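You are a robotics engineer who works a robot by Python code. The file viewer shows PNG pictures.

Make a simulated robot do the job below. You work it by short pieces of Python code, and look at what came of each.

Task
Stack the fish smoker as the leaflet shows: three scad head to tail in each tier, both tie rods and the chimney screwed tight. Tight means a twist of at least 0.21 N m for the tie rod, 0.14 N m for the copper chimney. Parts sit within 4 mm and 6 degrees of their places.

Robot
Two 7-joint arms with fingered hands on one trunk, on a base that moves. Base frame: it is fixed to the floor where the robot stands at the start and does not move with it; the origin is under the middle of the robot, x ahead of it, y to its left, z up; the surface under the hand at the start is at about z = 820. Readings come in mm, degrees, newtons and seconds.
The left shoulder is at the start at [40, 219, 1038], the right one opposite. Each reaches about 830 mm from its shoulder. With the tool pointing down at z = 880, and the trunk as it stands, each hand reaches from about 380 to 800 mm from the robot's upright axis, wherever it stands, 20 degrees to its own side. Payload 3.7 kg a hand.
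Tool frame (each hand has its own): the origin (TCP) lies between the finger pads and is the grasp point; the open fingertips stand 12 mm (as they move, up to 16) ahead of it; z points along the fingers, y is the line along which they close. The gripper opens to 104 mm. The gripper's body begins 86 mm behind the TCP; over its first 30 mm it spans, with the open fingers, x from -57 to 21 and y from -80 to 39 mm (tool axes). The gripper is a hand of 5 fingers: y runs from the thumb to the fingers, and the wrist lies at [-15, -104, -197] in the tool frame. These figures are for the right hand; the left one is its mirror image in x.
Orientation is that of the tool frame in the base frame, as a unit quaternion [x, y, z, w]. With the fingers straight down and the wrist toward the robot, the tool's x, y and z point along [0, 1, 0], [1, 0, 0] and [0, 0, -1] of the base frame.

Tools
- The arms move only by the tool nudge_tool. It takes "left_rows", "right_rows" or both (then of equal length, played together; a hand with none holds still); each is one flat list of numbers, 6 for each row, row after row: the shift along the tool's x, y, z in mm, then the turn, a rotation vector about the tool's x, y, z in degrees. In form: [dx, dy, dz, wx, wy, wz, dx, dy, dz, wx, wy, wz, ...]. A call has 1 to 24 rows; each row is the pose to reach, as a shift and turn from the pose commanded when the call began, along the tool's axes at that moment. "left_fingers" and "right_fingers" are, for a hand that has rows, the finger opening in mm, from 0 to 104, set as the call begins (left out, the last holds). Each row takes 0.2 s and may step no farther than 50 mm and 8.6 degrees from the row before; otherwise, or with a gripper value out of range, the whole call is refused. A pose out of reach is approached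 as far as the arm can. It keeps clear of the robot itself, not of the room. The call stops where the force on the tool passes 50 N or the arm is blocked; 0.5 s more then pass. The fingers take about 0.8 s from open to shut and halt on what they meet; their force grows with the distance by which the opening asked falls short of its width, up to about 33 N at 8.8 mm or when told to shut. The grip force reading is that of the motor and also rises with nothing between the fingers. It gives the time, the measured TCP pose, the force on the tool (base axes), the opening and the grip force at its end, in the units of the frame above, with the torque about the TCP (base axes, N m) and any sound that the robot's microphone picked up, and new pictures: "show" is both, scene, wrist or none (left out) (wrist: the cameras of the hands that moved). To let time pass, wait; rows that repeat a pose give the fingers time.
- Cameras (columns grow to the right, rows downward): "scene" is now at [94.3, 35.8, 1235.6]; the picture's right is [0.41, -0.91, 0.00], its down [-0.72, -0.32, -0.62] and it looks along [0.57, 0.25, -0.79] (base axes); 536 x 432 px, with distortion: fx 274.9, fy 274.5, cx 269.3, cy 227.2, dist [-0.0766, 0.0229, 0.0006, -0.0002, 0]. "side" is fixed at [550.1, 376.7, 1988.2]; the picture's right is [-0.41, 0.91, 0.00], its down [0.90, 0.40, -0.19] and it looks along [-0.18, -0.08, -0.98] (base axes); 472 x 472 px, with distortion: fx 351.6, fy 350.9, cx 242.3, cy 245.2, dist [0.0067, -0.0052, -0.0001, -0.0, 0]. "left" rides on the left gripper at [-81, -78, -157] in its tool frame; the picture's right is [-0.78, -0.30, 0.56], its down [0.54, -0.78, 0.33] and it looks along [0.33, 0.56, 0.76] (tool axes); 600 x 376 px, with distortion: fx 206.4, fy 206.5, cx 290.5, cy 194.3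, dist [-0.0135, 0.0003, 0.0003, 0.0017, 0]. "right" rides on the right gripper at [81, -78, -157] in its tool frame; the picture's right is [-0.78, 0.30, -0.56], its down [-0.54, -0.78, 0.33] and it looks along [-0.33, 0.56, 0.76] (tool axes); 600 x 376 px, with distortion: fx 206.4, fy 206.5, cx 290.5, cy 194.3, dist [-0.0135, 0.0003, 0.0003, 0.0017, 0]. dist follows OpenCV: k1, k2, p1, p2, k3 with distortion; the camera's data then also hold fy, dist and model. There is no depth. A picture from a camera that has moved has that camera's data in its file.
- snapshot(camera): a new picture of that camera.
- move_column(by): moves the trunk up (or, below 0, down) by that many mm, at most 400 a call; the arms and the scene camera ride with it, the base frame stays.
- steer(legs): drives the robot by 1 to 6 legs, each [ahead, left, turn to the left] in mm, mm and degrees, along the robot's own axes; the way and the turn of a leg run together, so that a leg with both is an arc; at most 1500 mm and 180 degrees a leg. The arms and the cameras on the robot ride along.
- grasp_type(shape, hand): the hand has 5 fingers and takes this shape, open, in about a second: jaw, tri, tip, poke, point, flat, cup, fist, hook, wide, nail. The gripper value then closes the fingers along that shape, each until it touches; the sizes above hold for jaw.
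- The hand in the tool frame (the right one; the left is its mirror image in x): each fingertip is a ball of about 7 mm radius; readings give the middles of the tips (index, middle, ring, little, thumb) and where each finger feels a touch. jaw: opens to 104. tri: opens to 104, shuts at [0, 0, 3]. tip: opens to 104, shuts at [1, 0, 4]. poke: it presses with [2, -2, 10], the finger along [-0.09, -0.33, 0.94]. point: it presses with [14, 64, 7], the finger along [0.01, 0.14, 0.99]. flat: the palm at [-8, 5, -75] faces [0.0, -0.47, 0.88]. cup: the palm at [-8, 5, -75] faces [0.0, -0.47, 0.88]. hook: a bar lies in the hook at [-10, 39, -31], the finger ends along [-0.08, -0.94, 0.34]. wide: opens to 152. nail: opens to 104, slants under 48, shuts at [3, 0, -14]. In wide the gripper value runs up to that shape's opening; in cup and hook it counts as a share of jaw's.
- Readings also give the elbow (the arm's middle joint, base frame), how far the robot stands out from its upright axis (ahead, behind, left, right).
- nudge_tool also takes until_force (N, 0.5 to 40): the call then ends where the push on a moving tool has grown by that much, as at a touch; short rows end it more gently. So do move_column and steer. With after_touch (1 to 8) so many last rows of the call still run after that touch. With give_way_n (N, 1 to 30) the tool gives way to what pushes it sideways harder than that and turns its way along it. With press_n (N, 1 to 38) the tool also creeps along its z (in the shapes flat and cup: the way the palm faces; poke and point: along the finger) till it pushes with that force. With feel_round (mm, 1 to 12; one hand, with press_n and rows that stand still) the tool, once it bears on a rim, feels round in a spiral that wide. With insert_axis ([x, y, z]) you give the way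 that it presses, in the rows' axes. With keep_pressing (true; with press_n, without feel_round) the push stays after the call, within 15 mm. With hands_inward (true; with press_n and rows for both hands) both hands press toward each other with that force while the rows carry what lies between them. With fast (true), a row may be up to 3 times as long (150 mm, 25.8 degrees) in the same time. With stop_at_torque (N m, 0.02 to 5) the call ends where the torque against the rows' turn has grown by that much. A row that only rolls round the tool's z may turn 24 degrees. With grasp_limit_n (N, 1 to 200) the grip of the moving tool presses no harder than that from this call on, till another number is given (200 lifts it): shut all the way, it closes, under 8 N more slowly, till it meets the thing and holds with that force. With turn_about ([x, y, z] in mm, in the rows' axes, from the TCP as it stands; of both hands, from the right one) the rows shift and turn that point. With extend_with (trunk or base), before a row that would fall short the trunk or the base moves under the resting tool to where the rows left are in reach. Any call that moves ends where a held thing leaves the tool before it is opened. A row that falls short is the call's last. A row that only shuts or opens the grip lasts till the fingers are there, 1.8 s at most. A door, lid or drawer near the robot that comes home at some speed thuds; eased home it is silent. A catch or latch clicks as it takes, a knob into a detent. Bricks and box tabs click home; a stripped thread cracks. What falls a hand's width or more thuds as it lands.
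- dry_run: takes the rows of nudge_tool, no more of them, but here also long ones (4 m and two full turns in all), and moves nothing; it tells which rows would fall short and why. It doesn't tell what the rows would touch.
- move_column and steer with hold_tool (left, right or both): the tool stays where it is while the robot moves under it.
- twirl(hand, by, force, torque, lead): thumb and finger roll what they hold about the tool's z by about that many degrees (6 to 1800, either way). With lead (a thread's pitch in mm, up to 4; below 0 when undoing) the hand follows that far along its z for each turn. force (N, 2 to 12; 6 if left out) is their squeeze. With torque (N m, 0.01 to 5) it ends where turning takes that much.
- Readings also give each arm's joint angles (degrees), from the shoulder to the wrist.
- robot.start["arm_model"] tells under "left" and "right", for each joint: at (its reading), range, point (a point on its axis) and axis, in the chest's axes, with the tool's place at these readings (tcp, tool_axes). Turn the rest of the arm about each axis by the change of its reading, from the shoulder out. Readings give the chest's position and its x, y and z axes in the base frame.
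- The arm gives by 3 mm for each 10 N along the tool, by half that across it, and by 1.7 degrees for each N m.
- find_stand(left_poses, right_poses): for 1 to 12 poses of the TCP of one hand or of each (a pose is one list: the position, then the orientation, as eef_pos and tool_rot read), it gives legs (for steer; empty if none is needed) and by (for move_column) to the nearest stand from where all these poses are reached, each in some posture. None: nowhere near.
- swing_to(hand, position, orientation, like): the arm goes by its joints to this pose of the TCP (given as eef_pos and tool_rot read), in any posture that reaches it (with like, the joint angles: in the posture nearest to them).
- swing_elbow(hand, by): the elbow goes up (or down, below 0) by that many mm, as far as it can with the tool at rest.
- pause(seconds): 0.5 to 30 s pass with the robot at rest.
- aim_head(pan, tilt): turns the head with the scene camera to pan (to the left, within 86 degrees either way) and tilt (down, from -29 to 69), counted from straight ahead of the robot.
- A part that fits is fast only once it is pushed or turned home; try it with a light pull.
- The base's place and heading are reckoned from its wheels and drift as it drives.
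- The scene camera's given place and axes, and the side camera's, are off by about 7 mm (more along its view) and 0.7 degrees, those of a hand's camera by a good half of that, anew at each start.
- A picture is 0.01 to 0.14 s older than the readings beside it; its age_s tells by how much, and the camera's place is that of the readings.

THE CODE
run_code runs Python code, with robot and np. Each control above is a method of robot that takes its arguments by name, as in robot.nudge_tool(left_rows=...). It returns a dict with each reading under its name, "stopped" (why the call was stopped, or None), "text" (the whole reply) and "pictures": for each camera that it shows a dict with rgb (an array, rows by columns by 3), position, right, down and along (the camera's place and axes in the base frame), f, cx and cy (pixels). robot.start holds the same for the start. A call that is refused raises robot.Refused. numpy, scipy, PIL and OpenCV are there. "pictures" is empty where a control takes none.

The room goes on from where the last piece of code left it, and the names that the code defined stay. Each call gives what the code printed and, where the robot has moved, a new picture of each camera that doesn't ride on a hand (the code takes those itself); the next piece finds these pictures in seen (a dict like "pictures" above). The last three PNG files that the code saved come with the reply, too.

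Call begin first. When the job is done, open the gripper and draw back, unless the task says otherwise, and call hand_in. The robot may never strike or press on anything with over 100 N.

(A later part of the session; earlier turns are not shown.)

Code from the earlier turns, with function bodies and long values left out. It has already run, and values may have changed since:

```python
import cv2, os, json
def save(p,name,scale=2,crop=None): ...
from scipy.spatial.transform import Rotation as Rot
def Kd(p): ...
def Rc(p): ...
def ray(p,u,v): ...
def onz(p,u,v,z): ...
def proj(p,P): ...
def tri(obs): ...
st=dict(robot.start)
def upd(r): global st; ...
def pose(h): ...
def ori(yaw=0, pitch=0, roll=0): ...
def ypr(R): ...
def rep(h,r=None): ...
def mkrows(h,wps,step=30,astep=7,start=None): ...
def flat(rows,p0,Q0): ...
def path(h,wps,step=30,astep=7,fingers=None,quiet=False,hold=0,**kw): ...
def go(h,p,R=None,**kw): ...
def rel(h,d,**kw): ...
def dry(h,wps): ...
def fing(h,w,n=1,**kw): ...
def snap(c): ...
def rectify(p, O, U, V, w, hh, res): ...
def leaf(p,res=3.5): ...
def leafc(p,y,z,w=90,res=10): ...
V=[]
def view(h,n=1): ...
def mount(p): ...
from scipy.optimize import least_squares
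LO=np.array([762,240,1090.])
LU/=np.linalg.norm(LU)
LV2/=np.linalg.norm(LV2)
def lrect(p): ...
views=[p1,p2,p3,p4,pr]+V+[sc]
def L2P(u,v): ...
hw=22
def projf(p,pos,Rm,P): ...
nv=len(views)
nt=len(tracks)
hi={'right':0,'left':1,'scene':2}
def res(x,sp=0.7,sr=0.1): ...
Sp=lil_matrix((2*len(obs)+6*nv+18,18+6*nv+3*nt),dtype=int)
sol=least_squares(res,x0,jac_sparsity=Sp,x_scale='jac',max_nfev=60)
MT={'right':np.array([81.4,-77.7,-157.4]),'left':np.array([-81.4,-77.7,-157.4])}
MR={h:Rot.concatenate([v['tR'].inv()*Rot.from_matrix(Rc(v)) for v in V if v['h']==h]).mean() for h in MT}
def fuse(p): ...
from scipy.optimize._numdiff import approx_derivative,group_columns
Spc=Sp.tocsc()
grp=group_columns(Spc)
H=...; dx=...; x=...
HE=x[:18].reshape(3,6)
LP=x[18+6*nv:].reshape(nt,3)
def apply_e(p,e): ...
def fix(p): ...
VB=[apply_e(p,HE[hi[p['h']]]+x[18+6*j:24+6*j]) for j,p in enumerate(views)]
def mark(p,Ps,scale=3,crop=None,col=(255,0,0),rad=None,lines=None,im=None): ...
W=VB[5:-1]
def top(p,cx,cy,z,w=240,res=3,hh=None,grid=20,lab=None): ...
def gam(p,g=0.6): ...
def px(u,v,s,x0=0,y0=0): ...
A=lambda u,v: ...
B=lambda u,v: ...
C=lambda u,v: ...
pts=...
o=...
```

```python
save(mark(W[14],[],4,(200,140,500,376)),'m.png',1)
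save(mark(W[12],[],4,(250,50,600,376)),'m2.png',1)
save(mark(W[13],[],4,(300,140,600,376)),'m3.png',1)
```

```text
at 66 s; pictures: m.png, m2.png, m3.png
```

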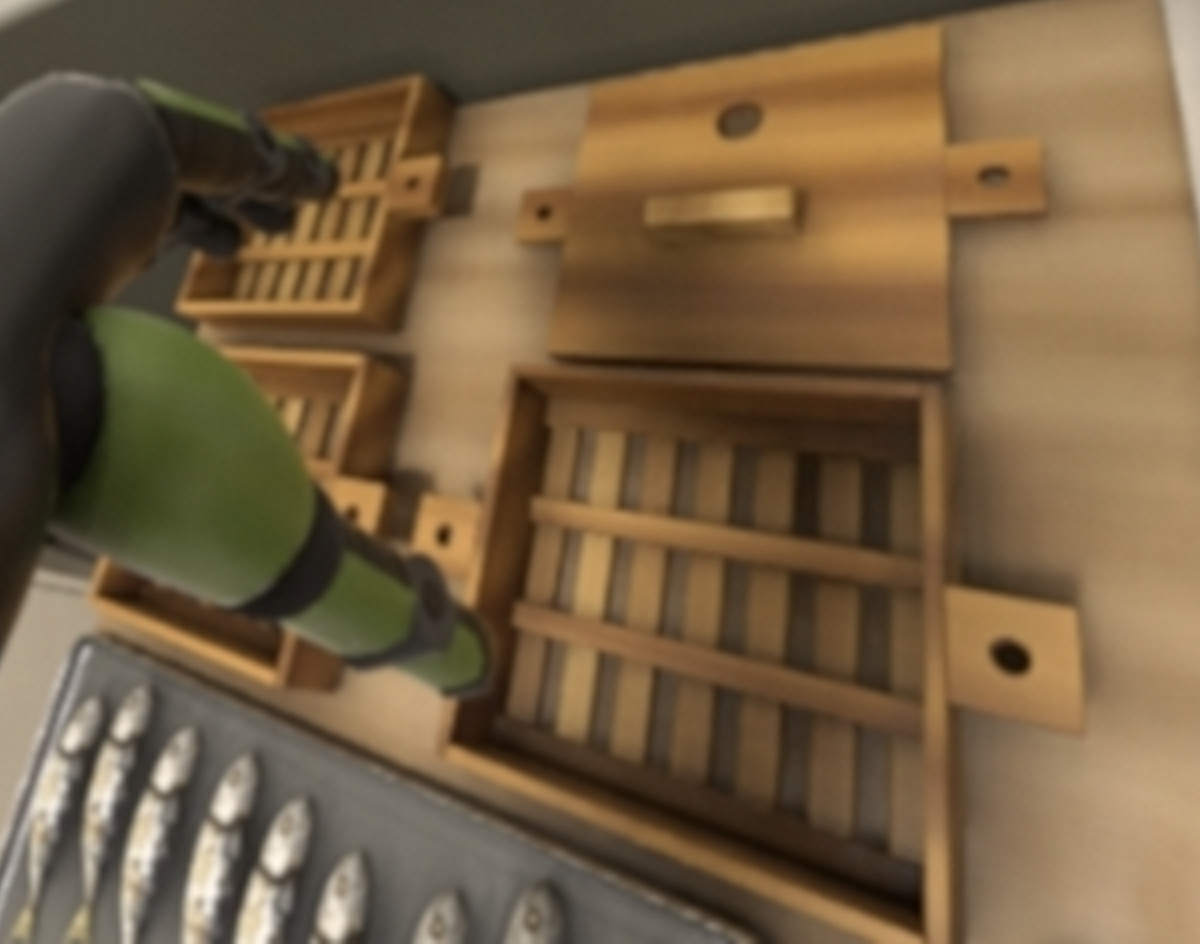

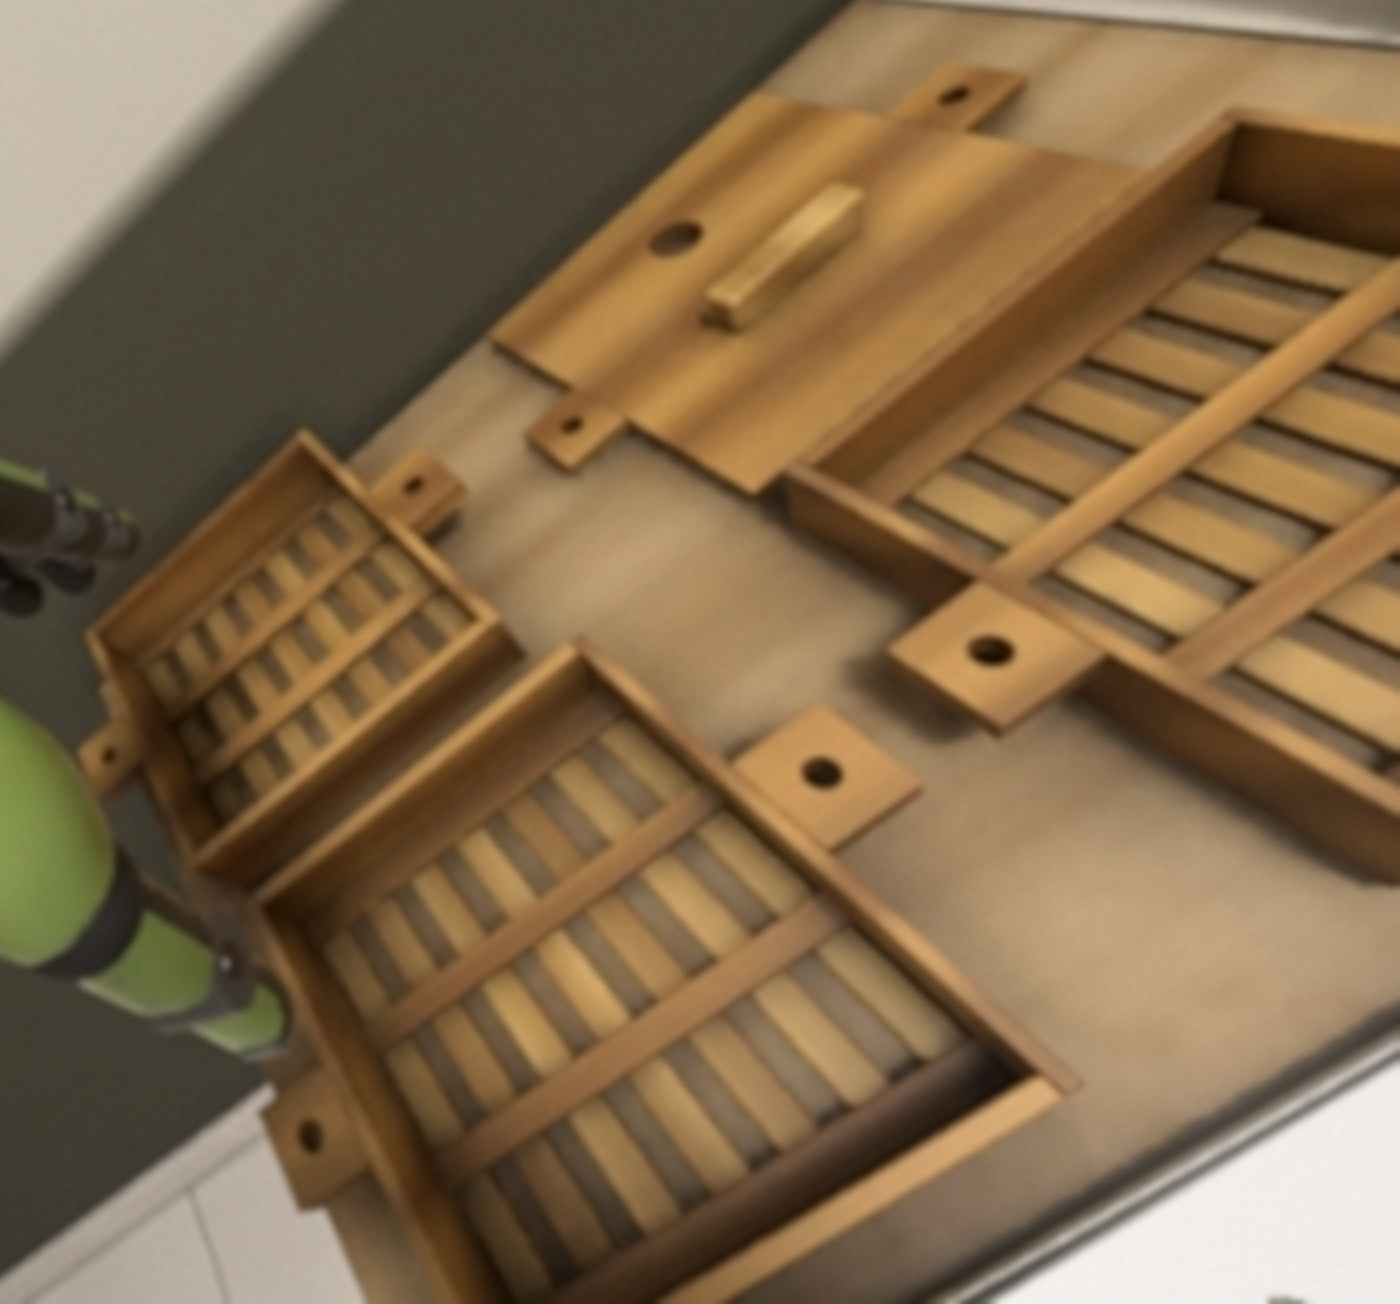

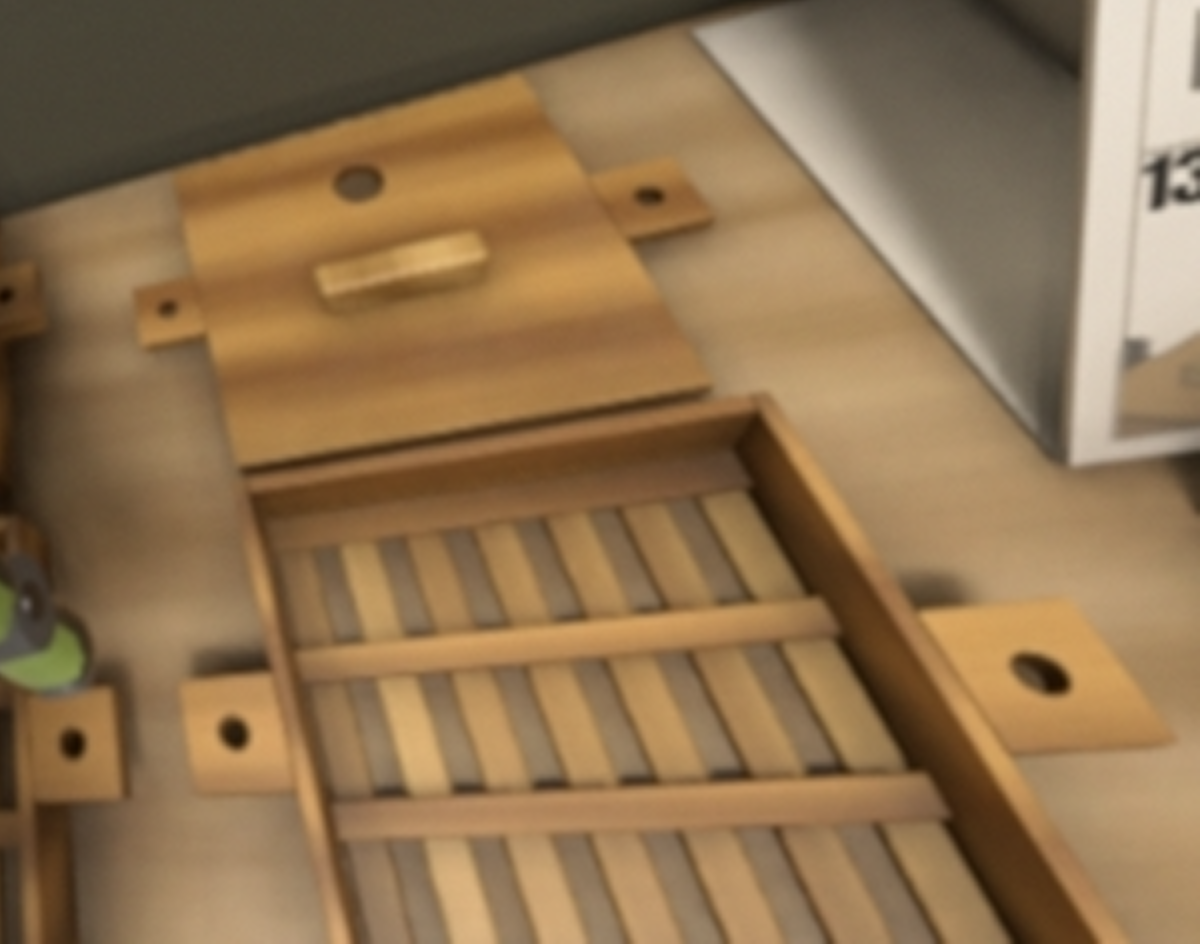

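```python
A=lambda u,v:(W[14],*px(u,v,4,200,140))
B=lambda u,v:(W[12],*px(u,v,4,250,50))
C=lambda u,v:(W[13],*px(u,v,4,300,140))
pts={'t1L':[A(444,535),B(991,651),C(233,733)],'t1R':[A(1011,656),C(1040,673)],'t1BL':[A(513,368),B(777,472),C(243,477)],'t1BR':[A(942,381),B(1233,108),C(768,395)],
't2R':[A(351,514),B(822,772),C(72,743)],'t3R':[A(411,184),B(414,485),C(5,295)],
'lidL':[A(544,213),B(572,425),C(168,308)],'lidR':[A(994,175),B(954,94),C(649,196)],'lidH':[A(739,120),B(675,238),C(358,184)],'hL':[A(646,208),B(713,298),C(318,276)],'hR':[A(793,196),B(848,187),C(480,241)],
'lidFL':[A(552,352),B(755,490),C(243,466)],'ridgeL':[A(533,506),C(300,662)],'slatBR':[B(1258,226),C(748,490)]}
for k,o in pts.items(): print(k,*tri(o))
for k,(u,v) in {'t2L':(310,1138),'t3L':(109,755),'t2R':(822,772),'t3R':(414,485)}.items(): print(k,onz(*B(u,v),856))
save(np.hstack([top(W[i],530,370,828,200,4) for i in (13,14)]),'m.png',1)
save(np.hstack([top(W[i],450,-70,821,280,3) for i in (1,2)]),'m2.png',1)
save(np.hstack([mark(gam(W[1],.8),[],4,(20,20,320,370))[:, :],mark(gam(W[2],.8),[],4,(50,26,320,376))]),'m3.png',1)
```

```text
t1L [540.6 452.  861.5] [0.6 0.3 0.3]
t1R [549.5 267.8 859.3] [0.5 0.5]
t1BL [617.1 439.4 858. ] [1.8 2.  2.6]
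t1BR [623.8 285.8 859. ] [1.8 0.5 1.6]
t2R [538.4 502.6 861.8] [0.7 0.4 0.3]
t3R [710.1 525.5 862.9] [0.4 0.3 0.4]
lidL [705.6 459.3 832.7] [0.3 0.1 0.3]
lidR [714.1 275.7 832.6] [0.8 0.4 1.1]
lidH [749.8 369.6 832.8] [0.7 0.4 1.1]
hL [695.2 396.3 852.5] [0.5 0.1 0.5]
hR [697.7 337.7 851.2] [1.4 0.8 1. ]
lidFL [632.7 439.5 830. ] [0.8 0.2 1. ]
ridgeL [563.6 432.1 831.3] [0.3 0.3]
slatBR [605.7 291.4 825.8] [0. 0.]
t2L [530.5 689.4 856. ]
t3L [707.  712.3 856. ]
t2R [539.6 501.6 856. ]
t3R [715.8 525.  856. ]
at 66 s; pictures: m.png, m2.png
```

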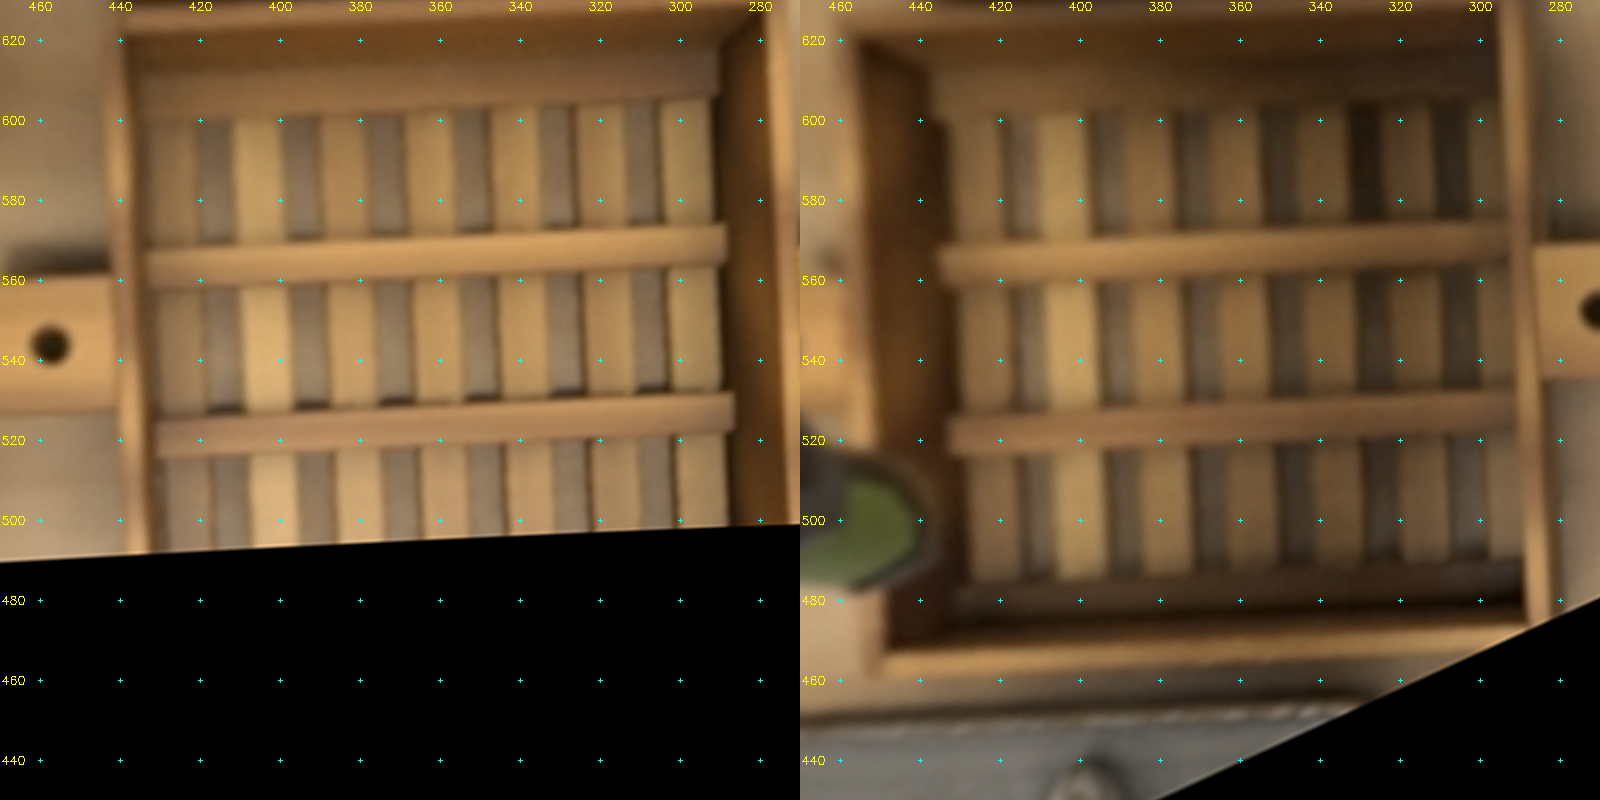

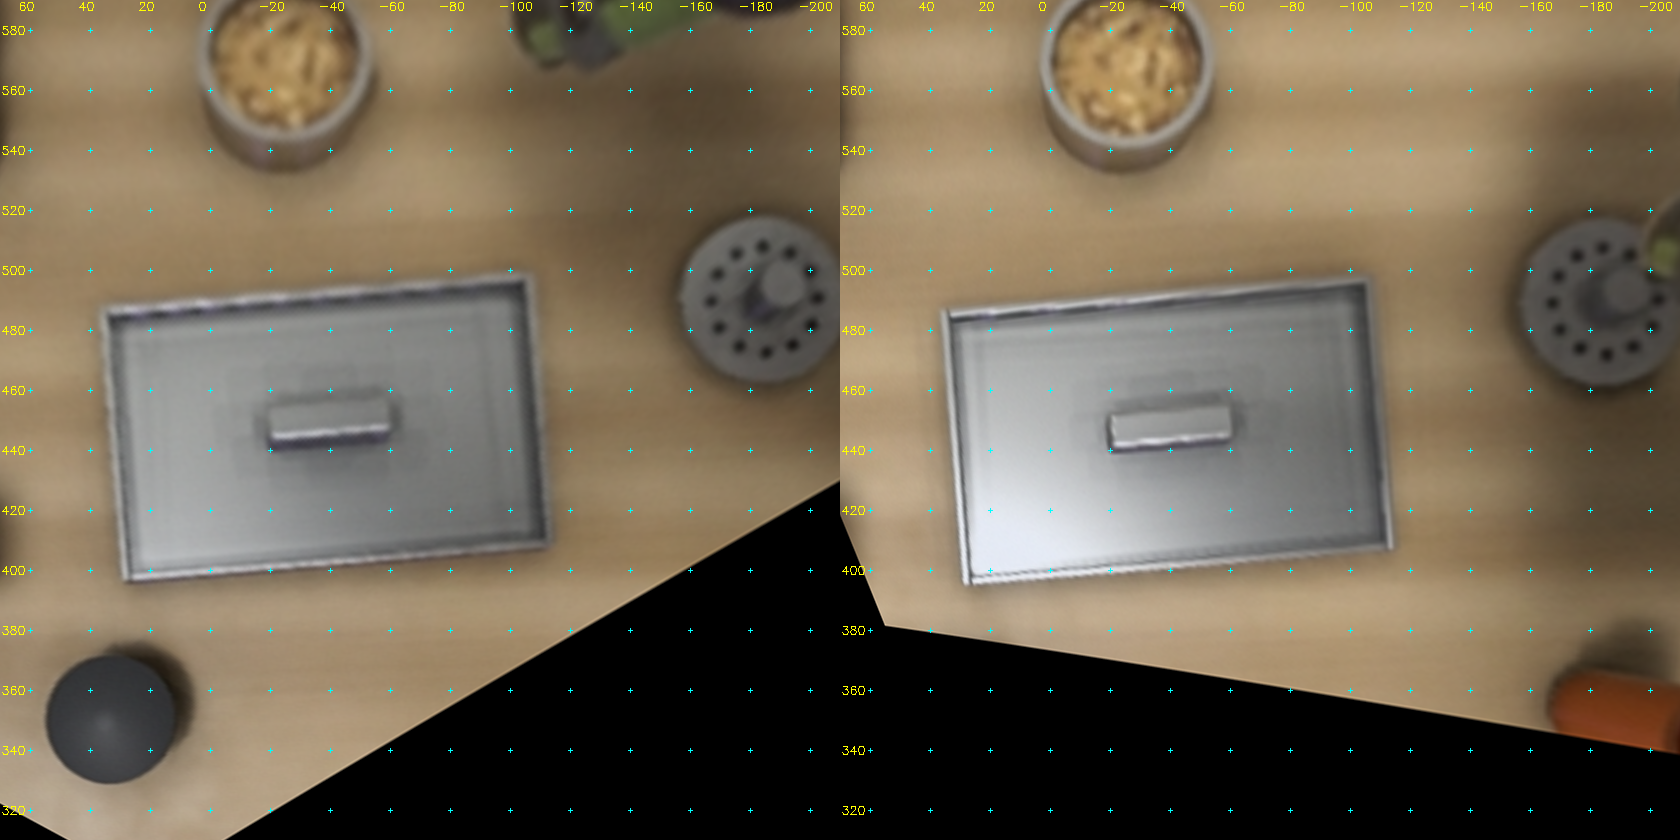

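```python
AM=robot.start['arm_model']
def fk(h,q):
    m=AM[h];p=np.array(m['tcp'],float);R=np.array(m['tool_axes'],float).T;el=np.array(m['point'][3],float)
    for i in range(6,-1,-1):
        Q=Rot.from_rotvec(np.array(m['axis'][i])*np.radians(q[i]-m['at'][i])).as_matrix();o=np.array(m['point'][i])
        p=o+Q@(p-o);R=Q@R
        if i<3: el=o+Q@(el-o)
    return p,R,el
def ik(h,P,R,chest,q0=None,n=6):
    rg=np.array(AM[h]['range']);best=None;rng=np.random.default_rng(0)
    mid=rg.mean(1);hw_=(rg[:,1]-rg[:,0])/2
    for k in range(n):
        q=np.clip(np.array(st[h+'_joint angles'] if q0 is None else q0,float)+(rng.normal(size=7)*35 if k else 0),rg[:,0]+1,rg[:,1]-1)
        def f(q):
            p,M,el=fk(h,q)
            return np.concatenate([p+chest-P,(Rot.from_matrix(M)*R.inv()).as_rotvec()*200,((q-mid)/hw_)**4*0.7])
        s=least_squares(f,q,bounds=(rg[:,0],rg[:,1]),max_nfev=40)
        if best is None or s.cost<best.cost: best=s
    return np.linalg.norm(best.fun[:6]),best.x,fk(h,best.x)[2]+chest
T=[('left',[318,181,915],ori(3)),('left',[348,182,905],ori(3)),('left',[348,182,990],ori(3)),('left',[635,617,848],ori(3)),('left',[697,367,843],ori(3)),('left',[390,352,835],ori(-90)),('left',[390,660,835],ori(-90)),('left',[390,500,835],ori(90)),('right',[390,430,835],ori(90)),('right',[490,-185,835],ori(0)),('right',[390,184,840],ori(0)),('right',[395,92,1170],ori(0)),('left',[386,276,1170],ori(0))]
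for ch in ([0,200,1100],[-40,230,1100]):
    print(ch)
    for h,P,R in T:
        e,q,el=ik(h,np.array(P,float),R,np.array(ch,float),n=3);print(h,P,ypr(R)[0].round(),round(e,1),q.round(),el.round())
```

```text
[0, 200, 1100]
left [318, 181, 915] 3.0 0.0 [ 112.    7. -103.  132.   71.  -91.  129.] [ 334.  436. 1217.]
left [348, 182, 905] 3.0 0.1 [101.  11. -98. 128.  63. -97. 120.] [ 349.  460. 1157.]
left [348, 182, 990] 3.0 0.0 [ 127.   12. -101.  126.   84.  -82.  116.] [ 293.  463. 1287.]
left [635, 617, 848] 3.0 0.0 [ 52.  39. -21.  65.  42. -73.   2.] [249. 610. 961.]
left [697, 367, 843] 3.0 0.0 [ 67.  17. -50.  56.  34. -70.  32.] [327. 494. 992.]
left [390, 352, 835] -90.0 0.0 [ 44.  50. -44. 112.  91. -78. -42.] [199. 652. 959.]
left [390, 660, 835] -90.0 0.0 [ 39.  74. -36.  75. 114. -94. -94.] [ 115.  718. 1033.]
left [390, 500, 835] 90.0 0.0 [ 102.   49. -119.  119.   75. -104.  160.] [ 259.  643. 1139.]
right [390, 430, 835] 90.0 0.0 [ 76.  -7. -86.  75.  81. -56. -10.] [ 343.   39. 1027.]
right [490, -185, 835] -0.0 0.0 [ 63.  77. -72. 107.  60. -53.  38.] [ 123. -326. 1064.]
right [390, 184, 840] -0.0 0.0 [  95.   19. -108.  125.   49.  -87.  112.] [ 345. -106. 1119.]
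right [395, 92, 1170] -0.0 0.0 [139.  37. -93. 111. 100. -91.  73.] [ 214. -198. 1299.]
left [386, 276, 1170] -0.0 0.0 [-39. 147.  87. 110. 102. -90.  77.] [ 216.  572. 1315.]
[-40, 230, 1100]
left [318, 181, 915] 3.0 0.0 [ 108.    5. -101.  121.   68.  -91.  121.] [ 302.  457. 1196.]
left [348, 182, 905] 3.0 0.0 [100.   8. -98. 117.  61. -94. 113.] [ 312.  472. 1152.]
left [348, 182, 990] 3.0 0.0 [ 123.    8. -102.  115.   82.  -82.  110.] [ 267.  472. 1271.]
left [635, 617, 848] 3.0 0.0 [ 59.  31. -23.  53.  37. -70.   1.] [246. 604. 976.]
left [697, 367, 843] 3.0 0.0 [ 77.   6. -60.  30.  43. -58.  27.] [ 311.  461. 1040.]
left [390, 352, 835] -90.0 0.0 [ 52.  43. -51. 103.  91. -77. -42.] [198. 653. 963.]
left [390, 660, 835] -90.0 0.0 [ 50.  67. -44.  71. 111. -93. -90.] [ 113.  733. 1025.]
left [390, 500, 835] 90.0 0.0 [  96.   42. -111.  110.   75. -106.  157.] [ 248.  644. 1123.]
right [390, 430, 835] 90.0 0.0 [ 76.  -4. -84.  71.  86. -57. -19.] [ 306.   49. 1028.]
right [490, -185, 835] -0.0 0.0 [ 65.  72. -71.  94.  66. -52.  27.] [ 107. -288. 1057.]
right [390, 184, 840] -0.0 0.0 [  90.   27. -103.  121.   46.  -84.  101.] [ 291. -119. 1095.]
right [395, 92, 1170] -0.0 0.0 [136.  40. -94. 106.  97. -90.  65.] [ 179. -181. 1282.]
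left [386, 276, 1170] -0.0 24.6 [-47. 147.  90. 107.  96. -86.  75.] [ 201.  602. 1291.]
at 66 s; pictures: none, as the robot has not moved
```

```python
r=upd(robot.move_column(by=60))
r=upd(robot.steer(legs=[[-30,220,0]]));print(r['text'])
```

```text
time_s: 69.6
left_eef_pos: [450.6, 545.6, 1087.4]
left_tool_rot: [0.815, 0.572, 0.047, 0.072]
left_wrist_force: [-0.3, 1.1, 0.1]
left_wrist_torque: [-0.02, 0.01, 0.01]
left_gripper_width: 8.5
left_finger_force: 0.1
left_shape: jaw
left_fingertips: [[-6.4, 11.3, 3.7], [11.2, 11.6, 3.7], [26.4, 12.5, -0.3], [42.6, 14.6, -12.6], [-0.6, -12.7, 3.0]]
left_joint angles: [-35.8, 105.7, 59.2, 106.7, 99.9, -61.0, 12.6]
left_elbow: [80.1, 734.3, 1175.3]
right_eef_pos: [420.2, 93.3, 1081.6]
right_tool_rot: [0.704, 0.705, 0.059, 0.062]
right_wrist_force: [0.2, 0.8, -0.4]
right_wrist_torque: [0.01, 0.03, -0.01]
right_gripper_width: 9.0
right_finger_force: 0.1
right_shape: jaw
right_fingertips: [[5.9, 11.8, 3.9], [-10.9, 12.2, 4.2], [-28.0, 13.7, 0.9], [-42.1, 14.1, -11.6], [0.0, -13.3, 3.2]]
right_joint angles: [123.2, 43.1, -93.3, 123.1, 74.7, -85.1, 80.9]
right_elbow: [217.6, -206.6, 1230.9]
trunk travel left (down, up): [-335.0, 137.0]
robot x, y, heading: [-29.4, 213.1, 0.2]
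stands out: [531.0, 382.0, 592.0, 482.0]
chest position: [-28.5, 217.7, 1097.2]
chest axes: [[1.0, 0.0, -0.001], [0.0, 1.0, -0.0021], [0.001, 0.0021, 1.0]]
head pan, tilt: [24.2, 51.7]
at 70 s; pictures: scene, side
```

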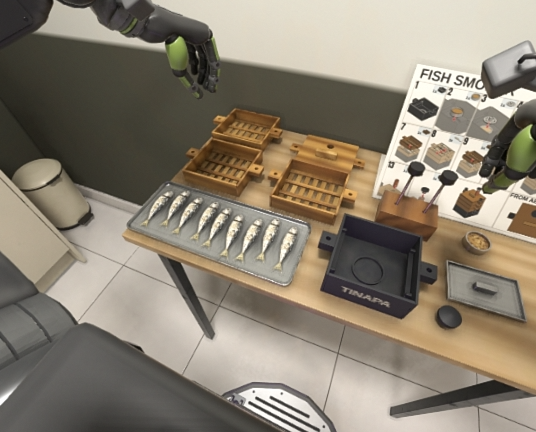

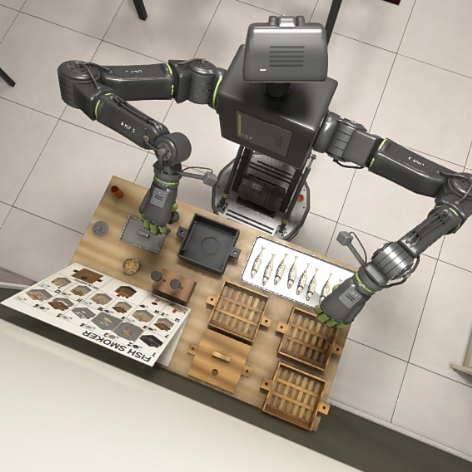

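```python
# leaflet plane from the fitted points
c0=np.median(LP,0);keep=np.ones(len(LP),bool)
for _ in range(4):
    c0=LP[keep].mean(0);nrm=np.linalg.svd(LP[keep]-c0)[2][2];d=(LP-c0)@nrm;keep=np.abs(d)<max(0.4,2.5*d[keep].std())
print(keep.sum(),d[keep].std(),nrm*100)
LU=LU-nrm*(LU@nrm);LU/=np.linalg.norm(LU);LV2=LV2-nrm*(LV2@nrm);LV2-=LU*(LV2@LU);LV2/=np.linalg.norm(LV2);LO=LO-nrm*((LO-c0)@nrm)
TPL=[]
for ri in (0,1,len(views)-6):
    g=lrect(VB[ri])
    for u,v in cv2.goodFeaturesToTrack(g,110,0.02,25)[:,0].astype(int):
        if min(u,v)<hw+2 or u>g.shape[1]-hw-2 or v>g.shape[0]-hw-2: continue
        T=g[v-hw:v+hw+1,u-hw:u+hw+1]
        if T.min()==0 or T.mean()<90: continue
        P=L2P(u,v)
        if np.linalg.norm(LP[keep]-P,axis=1).min()<8: TPL.append((u,v,T.copy()))
def lmatch(p,s=24):
    g2=lrect(p);Ps=[];uv=[]
    for u,v,T in TPL:
        u0,v0=max(0,u-hw-s),max(0,v-hw-s);Wn=g2[v0:v+hw+s+1,u0:u+hw+s+1]
        if Wn.std()<3: continue
        m=cv2.matchTemplate(Wn,T,cv2.TM_CCOEFF_NORMED);_,mx,_,(a,b)=cv2.minMaxLoc(m)
        if mx<0.88 or a==0 or b==0 or a==m.shape[1]-1 or b==m.shape[0]-1: continue
        da=0.5*(m[b,a-1]-m[b,a+1])/(m[b,a-1]-2*m[b,a]+m[b,a+1]);db=0.5*(m[b-1,a]-m[b+1,a])/(m[b-1,a]-2*m[b,a]+m[b+1,a])
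        Ps.append(L2P(u,v));uv.append(proj(p,L2P(u0+a+da+hw,v0+b+db+hw))[0])
    return np.array(Ps),np.array(uv)
def loc(p,sp=0.6,sr=0.08,verbose=False):
    Ps,uv=lmatch(p)
    if len(Ps)<12: 
        if verbose: print('few',len(Ps))
        return p
    M=Rc(p)
    def f(e):
        o=(projf(p,p['position']+e[:3],Rot.from_rotvec(e[3:],degrees=True).as_matrix()@M,Ps)-uv)/0.4
        n=np.linalg.norm(o,axis=1,keepdims=True)+1e-9;o=o*np.sqrt(np.log1p((n/1.5)**2))*1.5/n
        return np.concatenate([o.ravel(),e/[sp,sp,sp,sr,sr,sr]])
    e=least_squares(f,np.zeros(6)).x
    q=dict(p);q['position']=p['position']+e[:3];M2=Rot.from_rotvec(e[3:],degrees=True).as_matrix()@M;q['right'],q['down'],q['along']=M2.T;q['e']=e
    if 'tp' in p:
        dR=Rot.from_rotvec(e[3:],degrees=True);q['tp']=q['position']+dR.apply(p['tp']-p['position']);q['tR']=dR*p['tR']
    if verbose: print(len(Ps),np.round(e,2).tolist(), (q['tp']-p['tp']) if 'tp' in p else '')
    return q
DV=[]
for P,R in [([470,60,1050],ori(0,15)),([520,-20,1020],ori(0,10)),([520,-100,980],ori(10,10)),([480,-120,950],ori(-10,5)),([420,-160,950],ori(0,0))]:
    go('right',P,R,quiet=True);p=fix(view('right'));q=loc(p,8,1,True);DV.append((p,q))
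for P,R in [([480,330,1030],ori(-25,15)),([500,260,1030],ori(-15,15))]:
    go('left',P,R,quiet=True);p=fix(view('left'));q=loc(p,8,1,True);DV.append((p,q))
```

```text
332 0.18824533726290327 [ 86.5   3.9 -50. ]
135 [-1.22, 3.91, -0.87, 0.08, -0.07, 0.1] [-0.9  4.3 -0.9]
170 [-0.35, 4.84, -0.31, 0.01, -0.06, 0.06] [-0.1  5.  -0.2]
171 [0.23, 4.9, -0.94, 0.01, -0.03, 0.11] [ 0.4  5.1 -0.9]
126 [-0.96, 5.08, 0.56, 0.03, -0.01, -0.05] [-1.   5.1  0.5]
96 [-0.04, 4.73, -0.49, 0.02, 0.09, 0.14] [-0.1  5.  -0.6]
208 [-0.48, 5.2, -0.32, 0.07, -0.06, 0.03] [-0.4  5.4 -0.1]
207 [-0.11, 5.11, 0.25, -0.09, -0.02, 0.02] [-0.1  4.9  0.2]
at 84 s; pictures: scene, side
```

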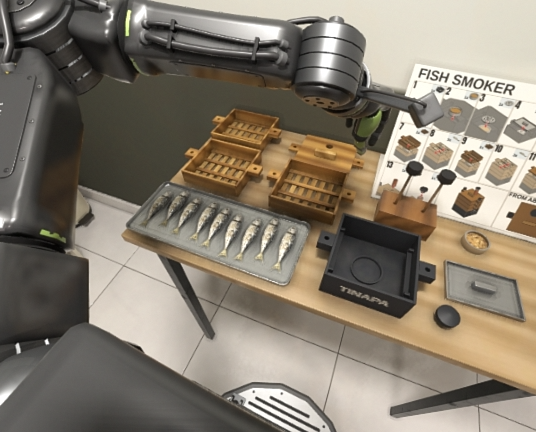

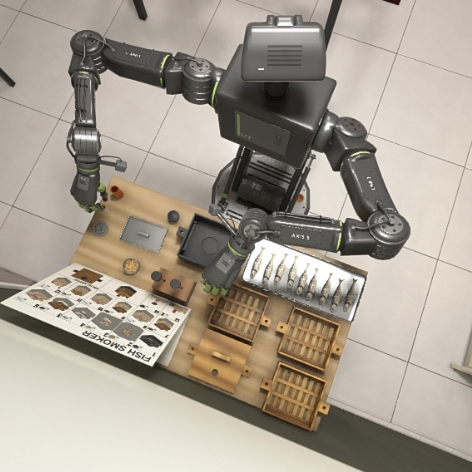

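```python
DR=np.array([-0.3,5.0,-0.3])
def pose(h): return np.array(st[h+'_eef_pos'],float)+DR, Rot.from_quat(st[h+'_tool_rot'])
def snap(c):
    p=robot.snapshot(camera=c)['pictures'][c];p['h']=c
    if c!='side': p['position']=p['position']+DR
    return p
def look(h,n=1,L=True):
    p=fix(view(h,n)); V.pop()
    return loc(p) if L else p
go('left',[450,500,1030],ori(-10,10))
Q=[q for p,q in DV]
save(np.hstack([mark(gam(Q[2],.8),[],3,(100,76,400,376)),mark(gam(Q[3],.8),[],3,(50,76,350,376))]),'m.png',1)
save(mark(gam(Q[4],.8),[],3,(0,0,450,376)),'m2.png',1)
```

```text
left t 86.2 pos [ 450.3  500.4 1030. ] ypr [-10.2  10.   -0.3] F [-0.4, -0.1, 0.8] T [0.01, 0.0, 0.02] w 8.5 gf 0.1 stop None
at 86 s; pictures: scene, side, m.png, m2.png
```

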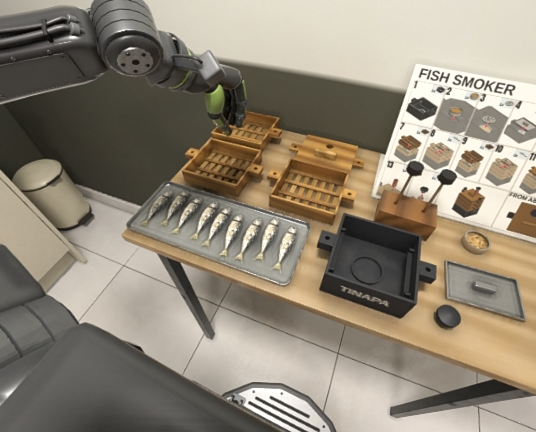

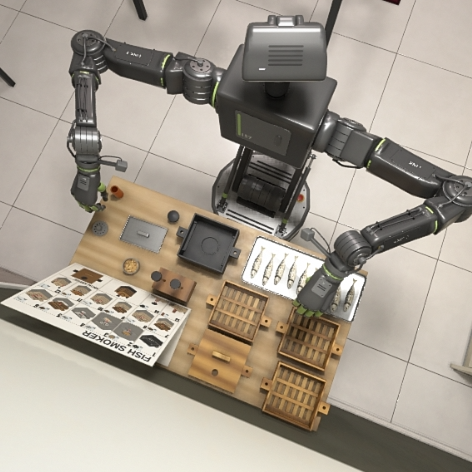

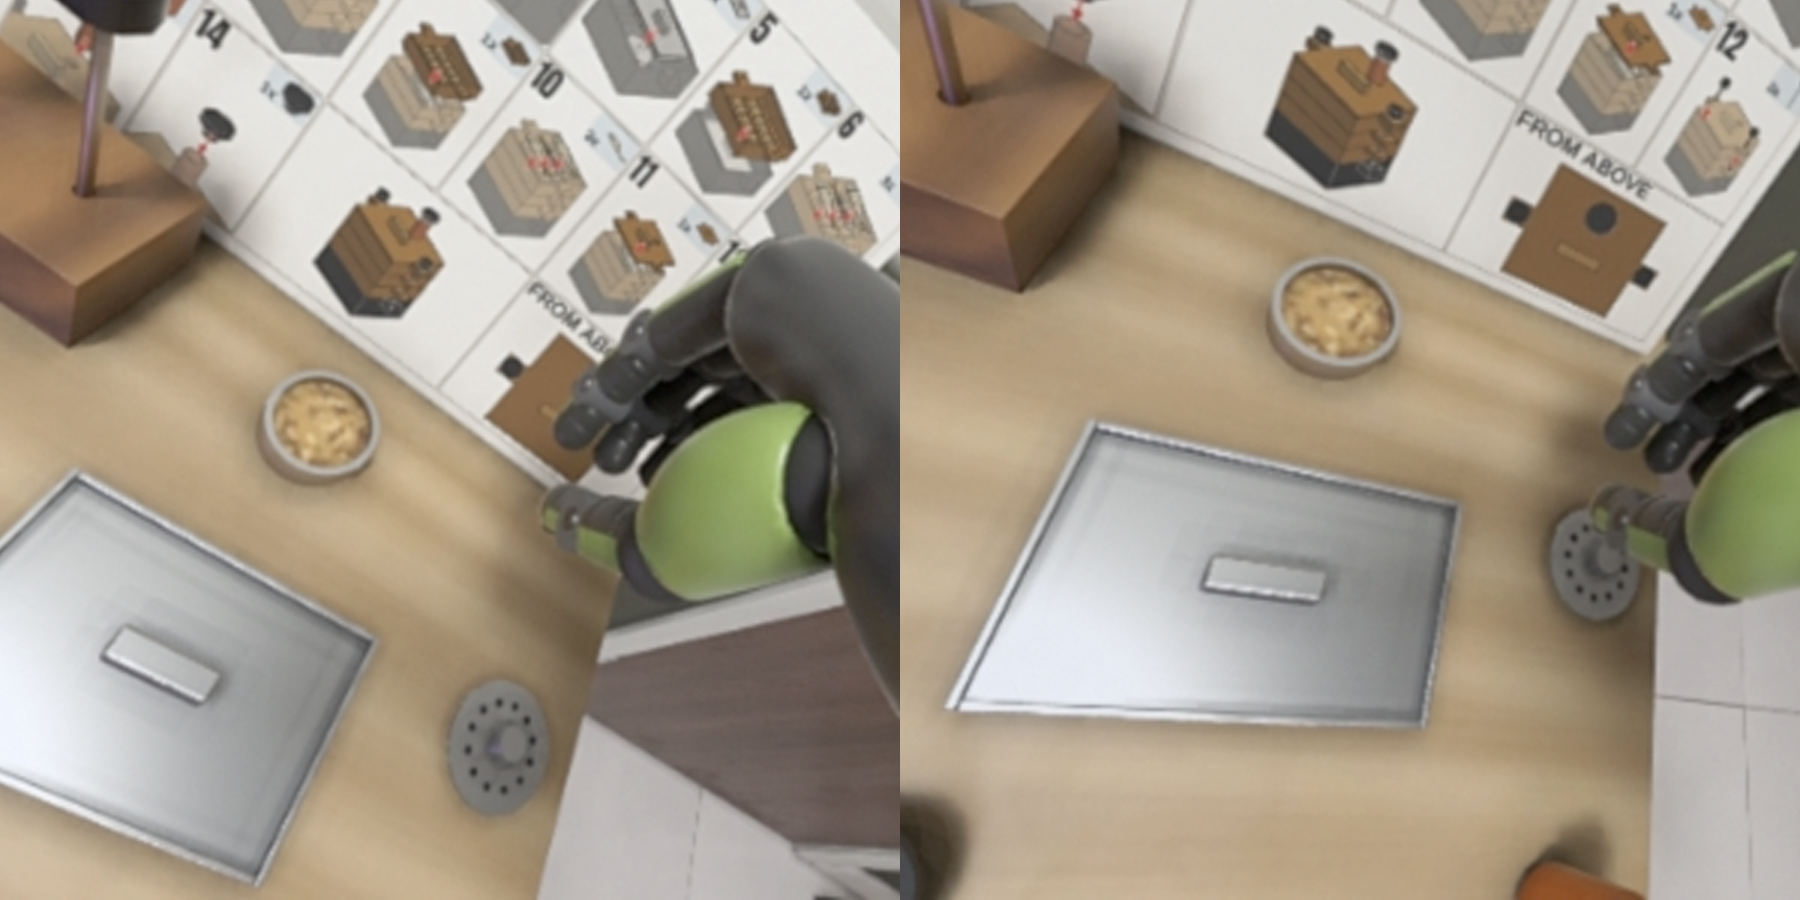

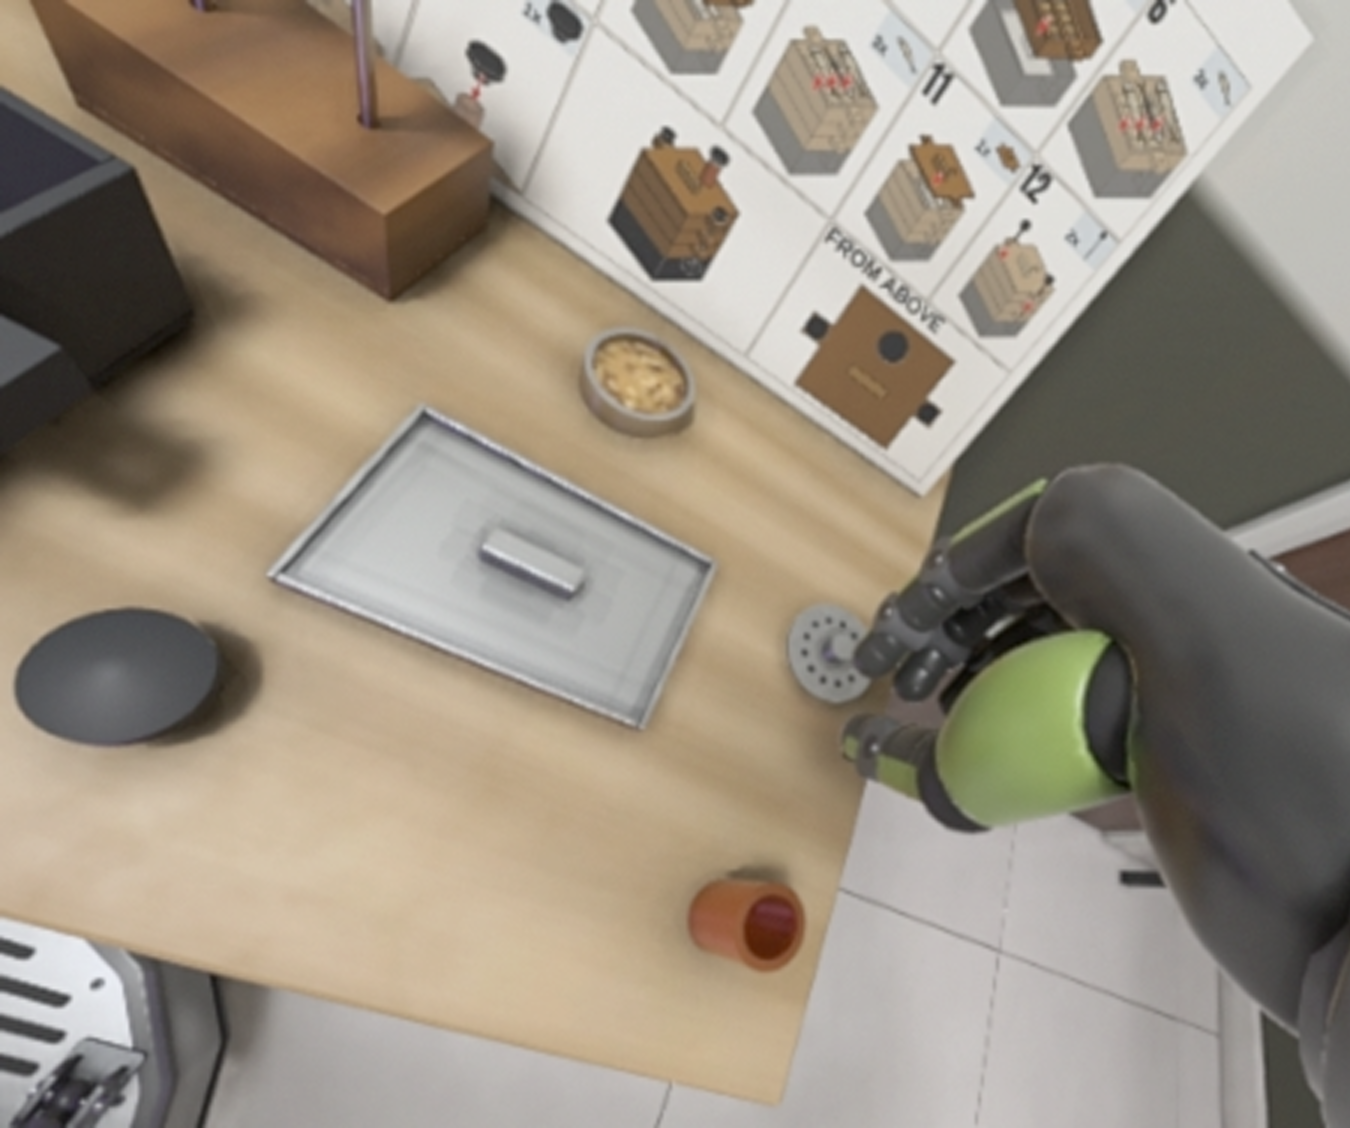

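```python
A=lambda u,v:(Q[2],*px(u,v,3,100,76))
B=lambda u,v:(Q[3],*px(u-900,v,3,50,76))
C=lambda u,v:(Q[4],*px(u,v,3,0,0))
pts={'panBL':[A(76,469),B(1091,421),C(423,405)],'panBR':[A(378,639),B(1462,506),C(717,565)],'panFR':[A(259,886),B(1426,726),C(643,729)],'panFL':[B(946,708),C(267,575)],
'hand':[A(164,662),B(1268,576),C(535,557)],'standFRbot':[A(71,346),B(1020,291),C(391,299)],'standFRtop':[A(76,286),B(1002,218),C(385,214)],'rodhole':[A(85,190),B(953,99),C(367,122)],'cup':[A(321,421),B(1336,310),C(639,374)],'knob':[A(513,741),B(1608,561)],'disc':[A(500,747),B(1595,563),C(832,654)]}
for k,o in pts.items(): print(k,*tri(o))
vs=[Q[2],Q[4],W[0],W[22]]
save(np.vstack([np.hstack([top(v,558,-24,839,80,5) for v in vs]),np.hstack([top(v,558,-24,821,80,5) for v in vs]),np.hstack([top(v,488,-184,840,80,5) for v in [Q[2],Q[1],W[1],W[22]]]),np.hstack([top(v,446,-38,836,80,5) for v in [Q[2],Q[4],W[4],W[22]]])]),'m.png',1)
```

```text
panBL [484.3  34.7 827.4] [0.2 0.4 0.1]
panBR [ 495.8 -105.6  825.2] [0.7 0.7 0.2]
panFR [ 407.6 -112.9  825.4] [0.1 0.1 0. ]
panFL [395.6  28.  827.2] [0. 0.]
hand [446.  -37.9 838. ] [0.2 0.3 0.3]
standFRbot [523.5  76.2 822.5] [0.4 0.4 0.1]
standFRtop [522.6  75.9 871.1] [0.1 0.2 0.2]
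rodhole [557.1 107.5 869.8] [0.8 0.7 0.4]
cup [558.8 -22.9 837. ] [0.2 0.2 0.1]
knob [ 486.  -178.3  841.9] [1.2 1.2]
disc [ 488. -183.  823.] [0.3 0.4 0.2]
at 86 s; pictures: m.png
```

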